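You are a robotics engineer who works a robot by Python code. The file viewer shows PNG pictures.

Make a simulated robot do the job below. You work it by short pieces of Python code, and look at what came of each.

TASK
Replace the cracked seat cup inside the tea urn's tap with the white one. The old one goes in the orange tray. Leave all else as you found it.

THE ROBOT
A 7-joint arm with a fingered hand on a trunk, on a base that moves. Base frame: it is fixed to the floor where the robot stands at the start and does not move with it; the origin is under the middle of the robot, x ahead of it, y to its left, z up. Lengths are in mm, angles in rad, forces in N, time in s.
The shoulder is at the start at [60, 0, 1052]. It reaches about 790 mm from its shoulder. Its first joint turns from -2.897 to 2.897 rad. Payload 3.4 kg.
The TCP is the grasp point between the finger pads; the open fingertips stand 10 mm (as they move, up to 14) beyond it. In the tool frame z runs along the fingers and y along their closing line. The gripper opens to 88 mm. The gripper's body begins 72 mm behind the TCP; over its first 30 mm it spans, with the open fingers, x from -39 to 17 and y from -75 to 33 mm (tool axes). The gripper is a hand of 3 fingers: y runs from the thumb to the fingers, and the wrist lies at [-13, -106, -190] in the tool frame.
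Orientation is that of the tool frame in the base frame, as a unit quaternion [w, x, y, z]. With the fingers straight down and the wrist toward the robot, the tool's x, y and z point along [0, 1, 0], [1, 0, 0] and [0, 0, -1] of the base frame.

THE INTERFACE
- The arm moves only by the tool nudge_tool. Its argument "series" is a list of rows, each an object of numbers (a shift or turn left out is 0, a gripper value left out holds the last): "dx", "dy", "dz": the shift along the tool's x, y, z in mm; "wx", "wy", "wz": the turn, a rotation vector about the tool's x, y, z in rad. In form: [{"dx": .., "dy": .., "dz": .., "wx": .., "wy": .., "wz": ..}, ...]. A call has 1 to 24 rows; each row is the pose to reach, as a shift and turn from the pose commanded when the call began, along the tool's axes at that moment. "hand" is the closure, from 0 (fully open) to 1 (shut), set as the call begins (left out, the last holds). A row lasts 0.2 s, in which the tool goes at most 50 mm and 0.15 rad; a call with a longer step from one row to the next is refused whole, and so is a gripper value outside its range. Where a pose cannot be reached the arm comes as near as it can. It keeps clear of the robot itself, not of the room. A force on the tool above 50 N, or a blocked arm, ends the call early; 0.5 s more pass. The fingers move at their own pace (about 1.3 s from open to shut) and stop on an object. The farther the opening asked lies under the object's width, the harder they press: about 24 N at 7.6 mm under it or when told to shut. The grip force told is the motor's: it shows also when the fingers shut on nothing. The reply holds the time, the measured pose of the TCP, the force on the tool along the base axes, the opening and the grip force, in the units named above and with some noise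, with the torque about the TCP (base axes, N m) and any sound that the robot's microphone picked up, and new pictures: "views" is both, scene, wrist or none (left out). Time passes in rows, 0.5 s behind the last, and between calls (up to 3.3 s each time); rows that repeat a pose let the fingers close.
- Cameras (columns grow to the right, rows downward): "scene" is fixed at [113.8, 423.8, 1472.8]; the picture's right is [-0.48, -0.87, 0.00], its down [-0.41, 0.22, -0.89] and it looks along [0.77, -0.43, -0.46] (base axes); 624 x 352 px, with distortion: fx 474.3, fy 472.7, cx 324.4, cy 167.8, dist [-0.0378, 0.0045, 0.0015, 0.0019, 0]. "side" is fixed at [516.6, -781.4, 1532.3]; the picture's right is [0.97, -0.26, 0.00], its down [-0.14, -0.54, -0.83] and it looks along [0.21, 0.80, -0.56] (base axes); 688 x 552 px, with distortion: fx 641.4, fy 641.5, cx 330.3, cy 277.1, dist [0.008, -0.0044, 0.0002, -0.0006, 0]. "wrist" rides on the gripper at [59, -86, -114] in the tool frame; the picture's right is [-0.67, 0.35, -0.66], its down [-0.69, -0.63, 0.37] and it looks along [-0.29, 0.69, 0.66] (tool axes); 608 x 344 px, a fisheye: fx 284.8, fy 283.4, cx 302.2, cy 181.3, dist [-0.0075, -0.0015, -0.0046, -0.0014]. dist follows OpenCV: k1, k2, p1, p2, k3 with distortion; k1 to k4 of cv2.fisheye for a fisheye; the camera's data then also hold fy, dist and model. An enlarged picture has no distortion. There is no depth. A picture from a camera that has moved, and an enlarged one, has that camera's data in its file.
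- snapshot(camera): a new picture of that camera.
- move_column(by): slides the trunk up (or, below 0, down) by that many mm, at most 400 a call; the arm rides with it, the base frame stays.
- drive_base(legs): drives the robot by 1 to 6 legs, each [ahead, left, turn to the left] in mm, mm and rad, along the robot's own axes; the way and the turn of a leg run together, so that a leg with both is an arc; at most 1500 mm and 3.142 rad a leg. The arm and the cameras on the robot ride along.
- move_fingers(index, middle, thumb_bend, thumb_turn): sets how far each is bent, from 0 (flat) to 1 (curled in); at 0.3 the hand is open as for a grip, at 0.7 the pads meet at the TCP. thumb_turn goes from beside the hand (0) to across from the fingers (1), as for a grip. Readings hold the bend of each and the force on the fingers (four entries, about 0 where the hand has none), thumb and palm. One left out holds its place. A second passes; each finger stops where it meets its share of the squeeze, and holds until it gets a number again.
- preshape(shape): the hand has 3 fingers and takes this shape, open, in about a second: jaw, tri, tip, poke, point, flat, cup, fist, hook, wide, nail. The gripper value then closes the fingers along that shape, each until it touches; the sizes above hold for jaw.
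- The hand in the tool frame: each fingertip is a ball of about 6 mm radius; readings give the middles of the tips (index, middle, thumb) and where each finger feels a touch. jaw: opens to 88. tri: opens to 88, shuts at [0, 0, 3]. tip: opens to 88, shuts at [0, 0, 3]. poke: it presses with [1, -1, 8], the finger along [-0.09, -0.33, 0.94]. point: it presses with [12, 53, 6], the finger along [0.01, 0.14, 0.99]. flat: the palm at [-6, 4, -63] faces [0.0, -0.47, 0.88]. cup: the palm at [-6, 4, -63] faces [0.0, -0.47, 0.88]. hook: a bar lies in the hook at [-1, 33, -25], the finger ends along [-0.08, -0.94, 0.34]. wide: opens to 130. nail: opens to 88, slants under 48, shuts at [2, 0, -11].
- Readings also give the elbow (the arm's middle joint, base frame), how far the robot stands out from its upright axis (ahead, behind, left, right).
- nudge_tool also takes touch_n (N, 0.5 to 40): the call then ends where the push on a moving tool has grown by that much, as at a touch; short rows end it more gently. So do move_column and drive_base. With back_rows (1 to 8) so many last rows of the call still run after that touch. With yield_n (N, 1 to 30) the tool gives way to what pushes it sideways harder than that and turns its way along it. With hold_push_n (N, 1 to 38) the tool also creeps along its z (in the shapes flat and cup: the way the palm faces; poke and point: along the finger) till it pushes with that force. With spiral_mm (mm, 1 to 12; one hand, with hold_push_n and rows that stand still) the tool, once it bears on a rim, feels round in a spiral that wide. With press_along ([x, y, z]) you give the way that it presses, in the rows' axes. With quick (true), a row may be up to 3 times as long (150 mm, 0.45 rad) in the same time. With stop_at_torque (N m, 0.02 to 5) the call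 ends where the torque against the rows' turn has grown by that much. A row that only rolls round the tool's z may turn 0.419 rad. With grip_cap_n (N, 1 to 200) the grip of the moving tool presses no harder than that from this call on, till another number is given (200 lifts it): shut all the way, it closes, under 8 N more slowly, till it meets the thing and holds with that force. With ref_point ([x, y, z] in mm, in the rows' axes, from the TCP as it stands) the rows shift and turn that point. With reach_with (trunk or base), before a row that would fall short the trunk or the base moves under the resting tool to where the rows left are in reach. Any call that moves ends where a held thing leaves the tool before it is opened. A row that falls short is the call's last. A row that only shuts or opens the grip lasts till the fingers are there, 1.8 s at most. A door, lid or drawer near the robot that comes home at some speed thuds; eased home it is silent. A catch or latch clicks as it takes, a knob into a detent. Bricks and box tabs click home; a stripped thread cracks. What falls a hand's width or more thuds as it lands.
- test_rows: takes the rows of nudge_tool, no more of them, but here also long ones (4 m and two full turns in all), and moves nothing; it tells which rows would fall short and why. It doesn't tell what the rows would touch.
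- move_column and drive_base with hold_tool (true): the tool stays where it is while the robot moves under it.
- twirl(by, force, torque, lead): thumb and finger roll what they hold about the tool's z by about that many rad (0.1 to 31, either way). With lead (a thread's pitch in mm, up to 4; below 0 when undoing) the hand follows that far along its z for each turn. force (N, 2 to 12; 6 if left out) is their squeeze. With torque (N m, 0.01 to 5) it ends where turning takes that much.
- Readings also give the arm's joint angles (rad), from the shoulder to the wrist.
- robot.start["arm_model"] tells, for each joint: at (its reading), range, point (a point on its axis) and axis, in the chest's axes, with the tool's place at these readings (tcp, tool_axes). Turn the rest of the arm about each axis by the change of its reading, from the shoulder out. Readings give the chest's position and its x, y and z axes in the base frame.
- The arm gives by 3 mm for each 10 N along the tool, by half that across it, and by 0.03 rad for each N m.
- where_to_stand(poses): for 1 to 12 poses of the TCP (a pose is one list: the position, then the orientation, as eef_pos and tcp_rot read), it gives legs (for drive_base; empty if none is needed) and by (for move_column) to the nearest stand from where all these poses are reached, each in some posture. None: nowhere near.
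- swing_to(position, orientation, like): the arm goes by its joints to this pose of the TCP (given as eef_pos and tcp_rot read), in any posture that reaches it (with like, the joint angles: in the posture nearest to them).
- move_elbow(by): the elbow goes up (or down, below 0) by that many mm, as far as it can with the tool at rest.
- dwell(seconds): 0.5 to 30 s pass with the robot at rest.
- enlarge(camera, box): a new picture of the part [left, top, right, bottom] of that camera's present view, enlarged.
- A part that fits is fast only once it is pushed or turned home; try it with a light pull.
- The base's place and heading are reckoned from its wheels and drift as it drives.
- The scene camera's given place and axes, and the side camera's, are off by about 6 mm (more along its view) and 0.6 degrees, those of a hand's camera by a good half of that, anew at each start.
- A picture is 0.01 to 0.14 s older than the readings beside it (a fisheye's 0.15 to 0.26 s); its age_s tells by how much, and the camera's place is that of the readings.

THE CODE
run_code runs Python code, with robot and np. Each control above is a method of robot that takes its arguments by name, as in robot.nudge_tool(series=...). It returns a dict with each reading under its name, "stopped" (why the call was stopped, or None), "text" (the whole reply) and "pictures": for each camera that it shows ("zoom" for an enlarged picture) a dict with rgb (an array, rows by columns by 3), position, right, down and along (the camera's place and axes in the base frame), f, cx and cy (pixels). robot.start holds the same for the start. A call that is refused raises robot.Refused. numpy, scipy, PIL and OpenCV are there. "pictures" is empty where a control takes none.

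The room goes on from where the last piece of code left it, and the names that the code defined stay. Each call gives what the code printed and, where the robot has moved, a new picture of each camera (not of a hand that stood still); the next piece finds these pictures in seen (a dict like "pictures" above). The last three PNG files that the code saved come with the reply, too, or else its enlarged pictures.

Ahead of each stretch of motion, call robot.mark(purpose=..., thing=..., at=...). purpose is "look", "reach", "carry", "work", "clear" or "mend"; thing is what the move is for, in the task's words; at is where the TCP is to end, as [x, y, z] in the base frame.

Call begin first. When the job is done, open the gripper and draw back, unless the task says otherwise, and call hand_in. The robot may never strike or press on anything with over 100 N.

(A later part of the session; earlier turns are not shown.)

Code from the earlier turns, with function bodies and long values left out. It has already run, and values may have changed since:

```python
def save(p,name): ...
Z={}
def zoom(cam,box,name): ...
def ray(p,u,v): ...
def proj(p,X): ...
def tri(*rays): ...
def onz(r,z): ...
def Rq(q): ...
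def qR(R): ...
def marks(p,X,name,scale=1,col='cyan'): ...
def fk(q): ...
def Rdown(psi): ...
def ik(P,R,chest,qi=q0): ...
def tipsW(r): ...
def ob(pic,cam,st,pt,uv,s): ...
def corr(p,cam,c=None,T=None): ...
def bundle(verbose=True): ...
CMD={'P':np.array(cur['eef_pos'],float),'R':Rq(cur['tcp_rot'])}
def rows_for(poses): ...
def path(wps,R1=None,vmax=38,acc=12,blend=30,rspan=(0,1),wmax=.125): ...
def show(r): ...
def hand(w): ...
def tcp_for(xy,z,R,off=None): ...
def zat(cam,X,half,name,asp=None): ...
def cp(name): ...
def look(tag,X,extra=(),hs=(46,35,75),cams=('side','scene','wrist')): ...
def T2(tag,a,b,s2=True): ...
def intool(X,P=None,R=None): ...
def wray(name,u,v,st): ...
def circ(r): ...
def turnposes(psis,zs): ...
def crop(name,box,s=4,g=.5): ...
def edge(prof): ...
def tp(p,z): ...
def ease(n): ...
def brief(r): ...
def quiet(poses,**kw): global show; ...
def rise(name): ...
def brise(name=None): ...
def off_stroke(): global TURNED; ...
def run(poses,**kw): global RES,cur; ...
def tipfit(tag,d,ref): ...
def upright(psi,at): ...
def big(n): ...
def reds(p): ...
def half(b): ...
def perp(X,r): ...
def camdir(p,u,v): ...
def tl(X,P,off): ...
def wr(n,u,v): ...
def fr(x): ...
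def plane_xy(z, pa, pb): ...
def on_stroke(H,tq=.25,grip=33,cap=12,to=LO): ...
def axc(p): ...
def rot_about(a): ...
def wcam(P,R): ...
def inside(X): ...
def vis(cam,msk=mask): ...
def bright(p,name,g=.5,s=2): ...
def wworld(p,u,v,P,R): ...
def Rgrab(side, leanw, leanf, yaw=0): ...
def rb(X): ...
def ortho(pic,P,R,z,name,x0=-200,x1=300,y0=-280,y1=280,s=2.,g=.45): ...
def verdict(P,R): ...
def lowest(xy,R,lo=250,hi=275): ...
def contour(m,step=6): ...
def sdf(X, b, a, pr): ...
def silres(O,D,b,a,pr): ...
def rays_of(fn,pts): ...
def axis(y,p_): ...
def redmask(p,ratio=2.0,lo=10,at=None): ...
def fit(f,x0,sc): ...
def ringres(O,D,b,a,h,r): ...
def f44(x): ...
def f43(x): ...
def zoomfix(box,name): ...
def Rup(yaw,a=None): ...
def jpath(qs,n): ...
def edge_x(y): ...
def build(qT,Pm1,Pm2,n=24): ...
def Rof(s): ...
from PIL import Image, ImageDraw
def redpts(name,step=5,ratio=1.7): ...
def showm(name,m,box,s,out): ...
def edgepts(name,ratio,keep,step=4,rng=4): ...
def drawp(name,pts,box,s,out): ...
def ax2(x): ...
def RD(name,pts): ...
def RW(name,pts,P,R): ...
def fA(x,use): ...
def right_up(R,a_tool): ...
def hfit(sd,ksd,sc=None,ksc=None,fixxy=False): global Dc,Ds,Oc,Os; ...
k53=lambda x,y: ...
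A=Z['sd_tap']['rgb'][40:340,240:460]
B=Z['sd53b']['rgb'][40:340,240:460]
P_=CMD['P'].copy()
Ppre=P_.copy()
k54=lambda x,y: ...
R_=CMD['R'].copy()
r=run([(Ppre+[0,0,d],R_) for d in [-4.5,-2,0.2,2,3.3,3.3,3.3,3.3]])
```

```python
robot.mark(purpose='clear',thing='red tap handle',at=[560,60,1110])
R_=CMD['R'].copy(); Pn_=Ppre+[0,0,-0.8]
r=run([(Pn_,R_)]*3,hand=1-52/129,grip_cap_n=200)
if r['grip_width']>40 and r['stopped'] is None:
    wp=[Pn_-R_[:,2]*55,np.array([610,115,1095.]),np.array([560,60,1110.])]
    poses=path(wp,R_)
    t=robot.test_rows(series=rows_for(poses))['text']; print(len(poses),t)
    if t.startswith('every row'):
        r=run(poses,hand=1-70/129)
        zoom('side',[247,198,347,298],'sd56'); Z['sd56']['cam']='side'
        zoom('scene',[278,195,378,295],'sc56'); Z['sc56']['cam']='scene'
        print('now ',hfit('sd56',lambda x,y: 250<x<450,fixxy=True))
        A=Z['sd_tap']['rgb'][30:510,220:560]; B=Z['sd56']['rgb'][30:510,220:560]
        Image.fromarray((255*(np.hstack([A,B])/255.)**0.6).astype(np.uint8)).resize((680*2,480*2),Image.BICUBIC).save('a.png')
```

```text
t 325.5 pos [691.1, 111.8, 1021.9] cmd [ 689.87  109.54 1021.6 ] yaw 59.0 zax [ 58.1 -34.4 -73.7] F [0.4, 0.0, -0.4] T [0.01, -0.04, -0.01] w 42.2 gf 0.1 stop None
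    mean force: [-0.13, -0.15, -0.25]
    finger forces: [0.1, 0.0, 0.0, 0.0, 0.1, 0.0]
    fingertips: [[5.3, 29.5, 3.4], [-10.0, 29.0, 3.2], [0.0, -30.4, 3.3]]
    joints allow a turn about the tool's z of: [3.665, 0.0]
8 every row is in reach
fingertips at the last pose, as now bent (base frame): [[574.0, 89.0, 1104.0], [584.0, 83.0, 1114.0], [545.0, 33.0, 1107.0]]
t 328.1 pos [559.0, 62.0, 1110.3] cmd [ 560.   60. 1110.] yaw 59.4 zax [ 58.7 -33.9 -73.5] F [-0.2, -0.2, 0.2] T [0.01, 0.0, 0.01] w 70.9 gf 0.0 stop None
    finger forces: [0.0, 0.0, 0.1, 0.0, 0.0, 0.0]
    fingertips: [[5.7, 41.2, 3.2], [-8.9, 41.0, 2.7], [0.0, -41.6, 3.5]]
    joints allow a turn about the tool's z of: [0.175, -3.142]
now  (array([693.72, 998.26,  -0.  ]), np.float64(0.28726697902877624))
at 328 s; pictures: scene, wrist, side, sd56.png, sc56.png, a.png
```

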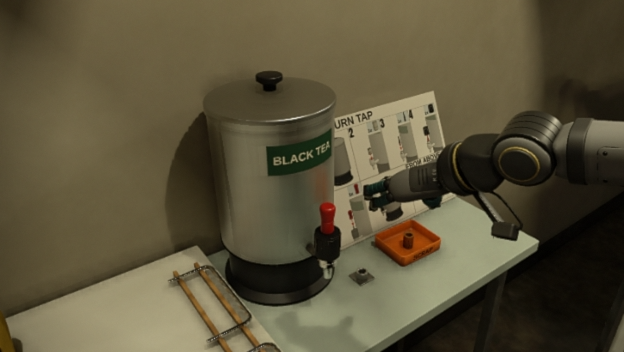

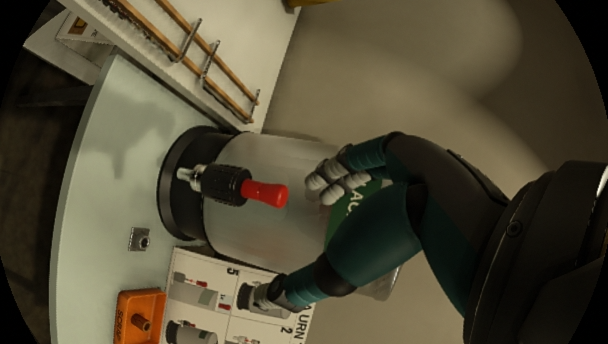

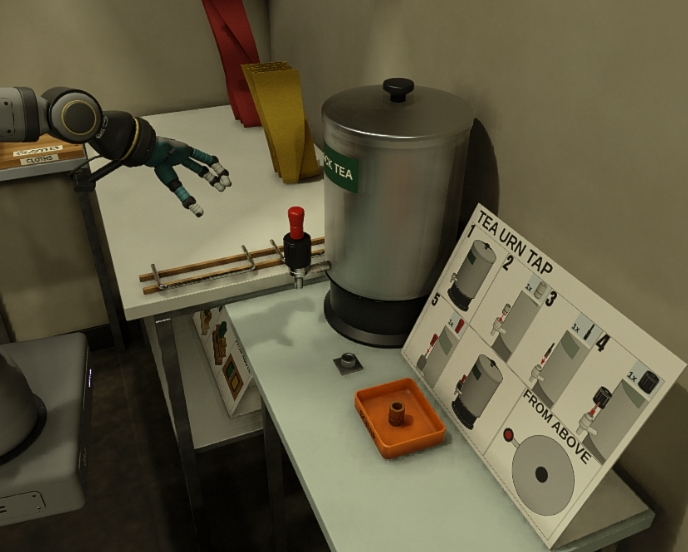

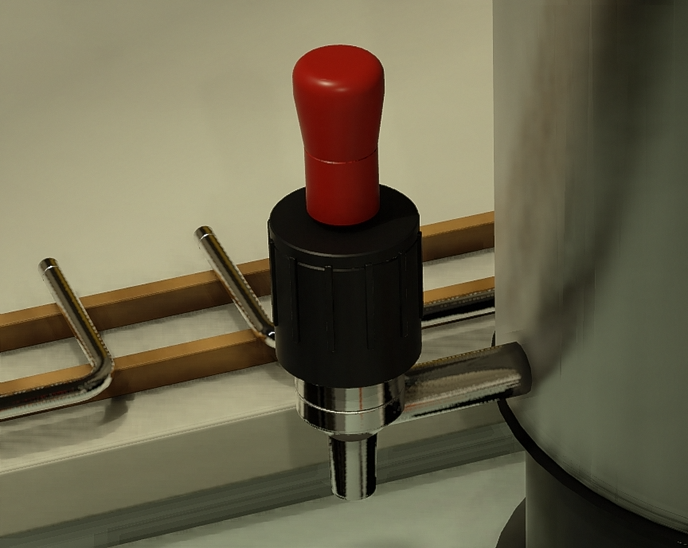

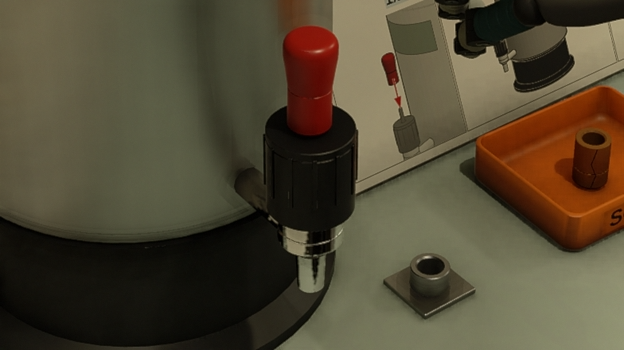

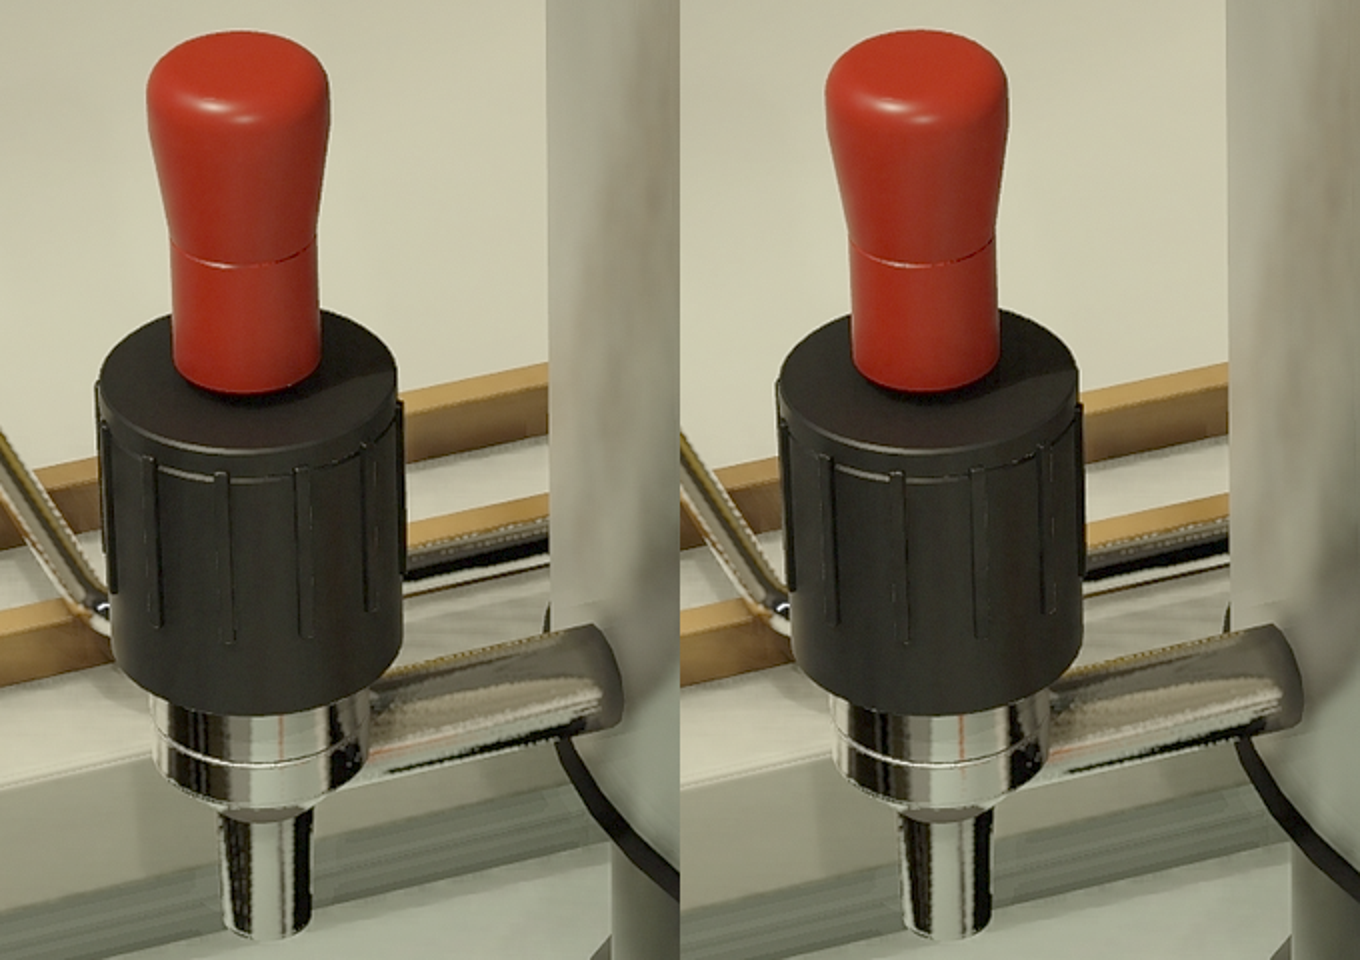

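```python
sp=robot.start['pictures']
print(sp.keys())
A=sp['side']['rgb'] if 'side' in sp else None
B=robot.snapshot(camera='side')['pictures']['side']['rgb']
if A is not None:
    Image.fromarray(np.hstack([A,B])).save('a.png')
    Image.fromarray(np.hstack([A[320:480,300:480],B[320:480,300:480]])).resize((360*4,160*4),Image.BICUBIC).save('b.png')
Image.fromarray(np.hstack([sp['scene']['rgb'],robot.snapshot(camera='scene')['pictures']['scene']['rgb']])).save('c.png')
```

```text
dict_keys(['scene', 'wrist', 'side'])
at 328 s; pictures: a.png, b.png, c.png
```

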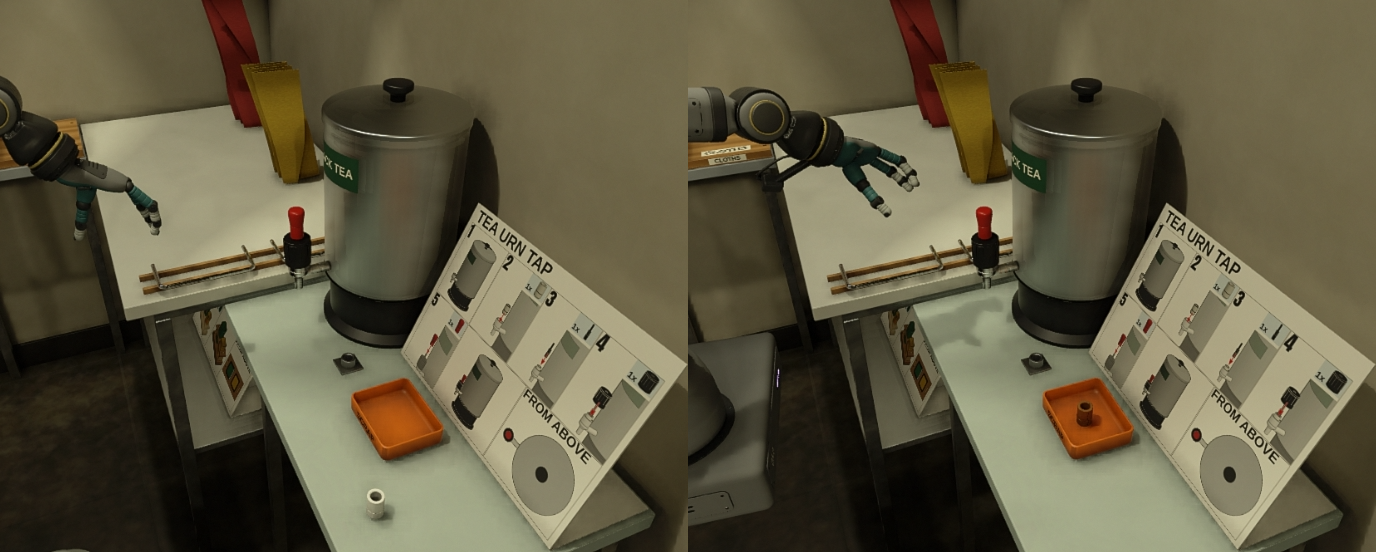

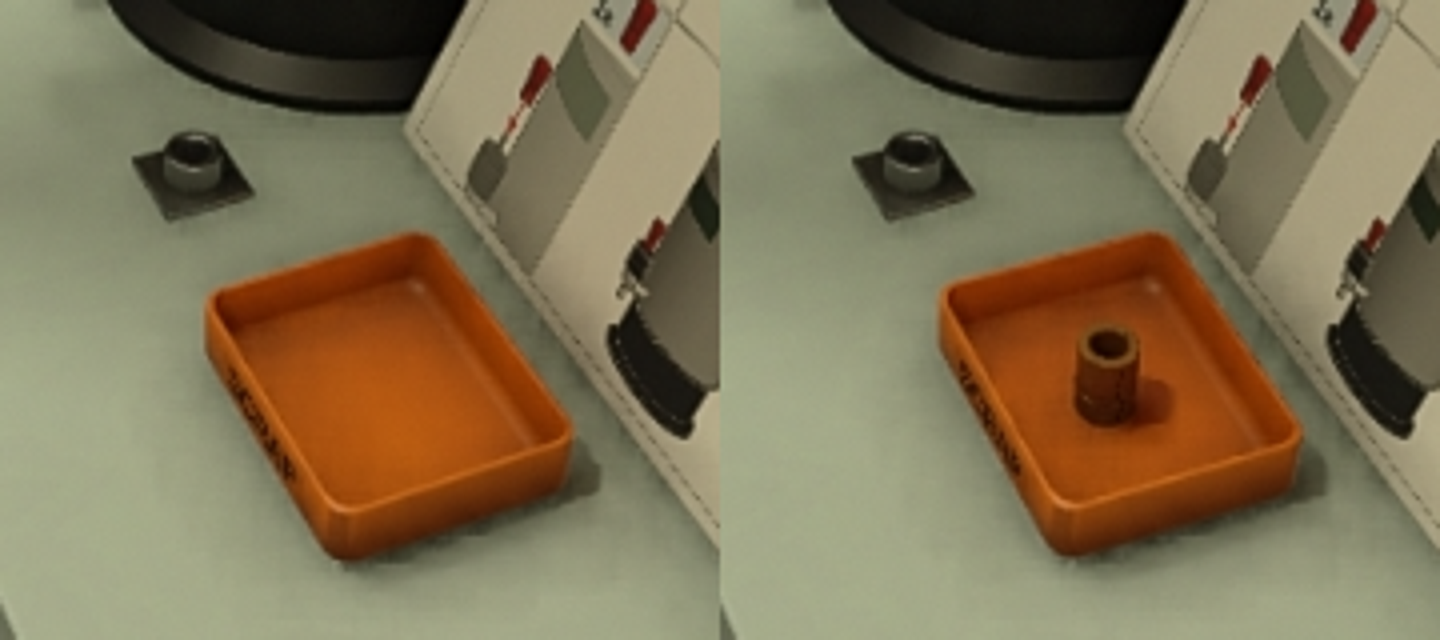

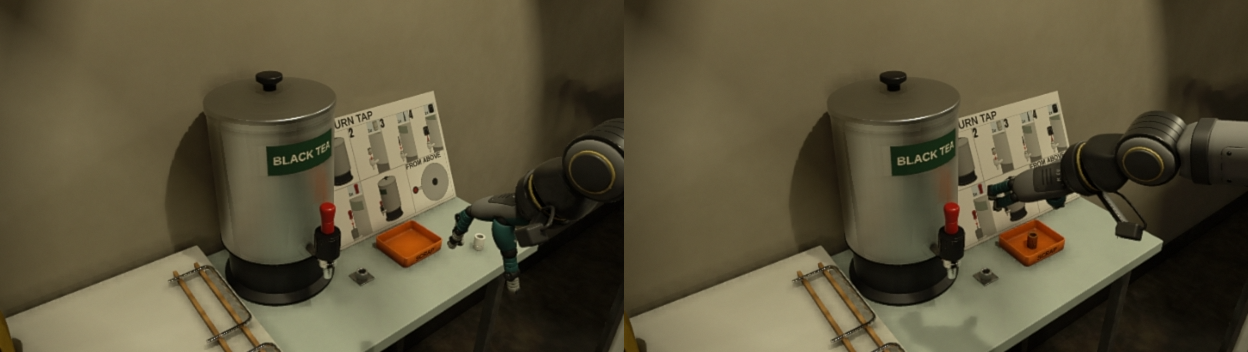

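Request:
hand_in()

```text
Handed in.
```

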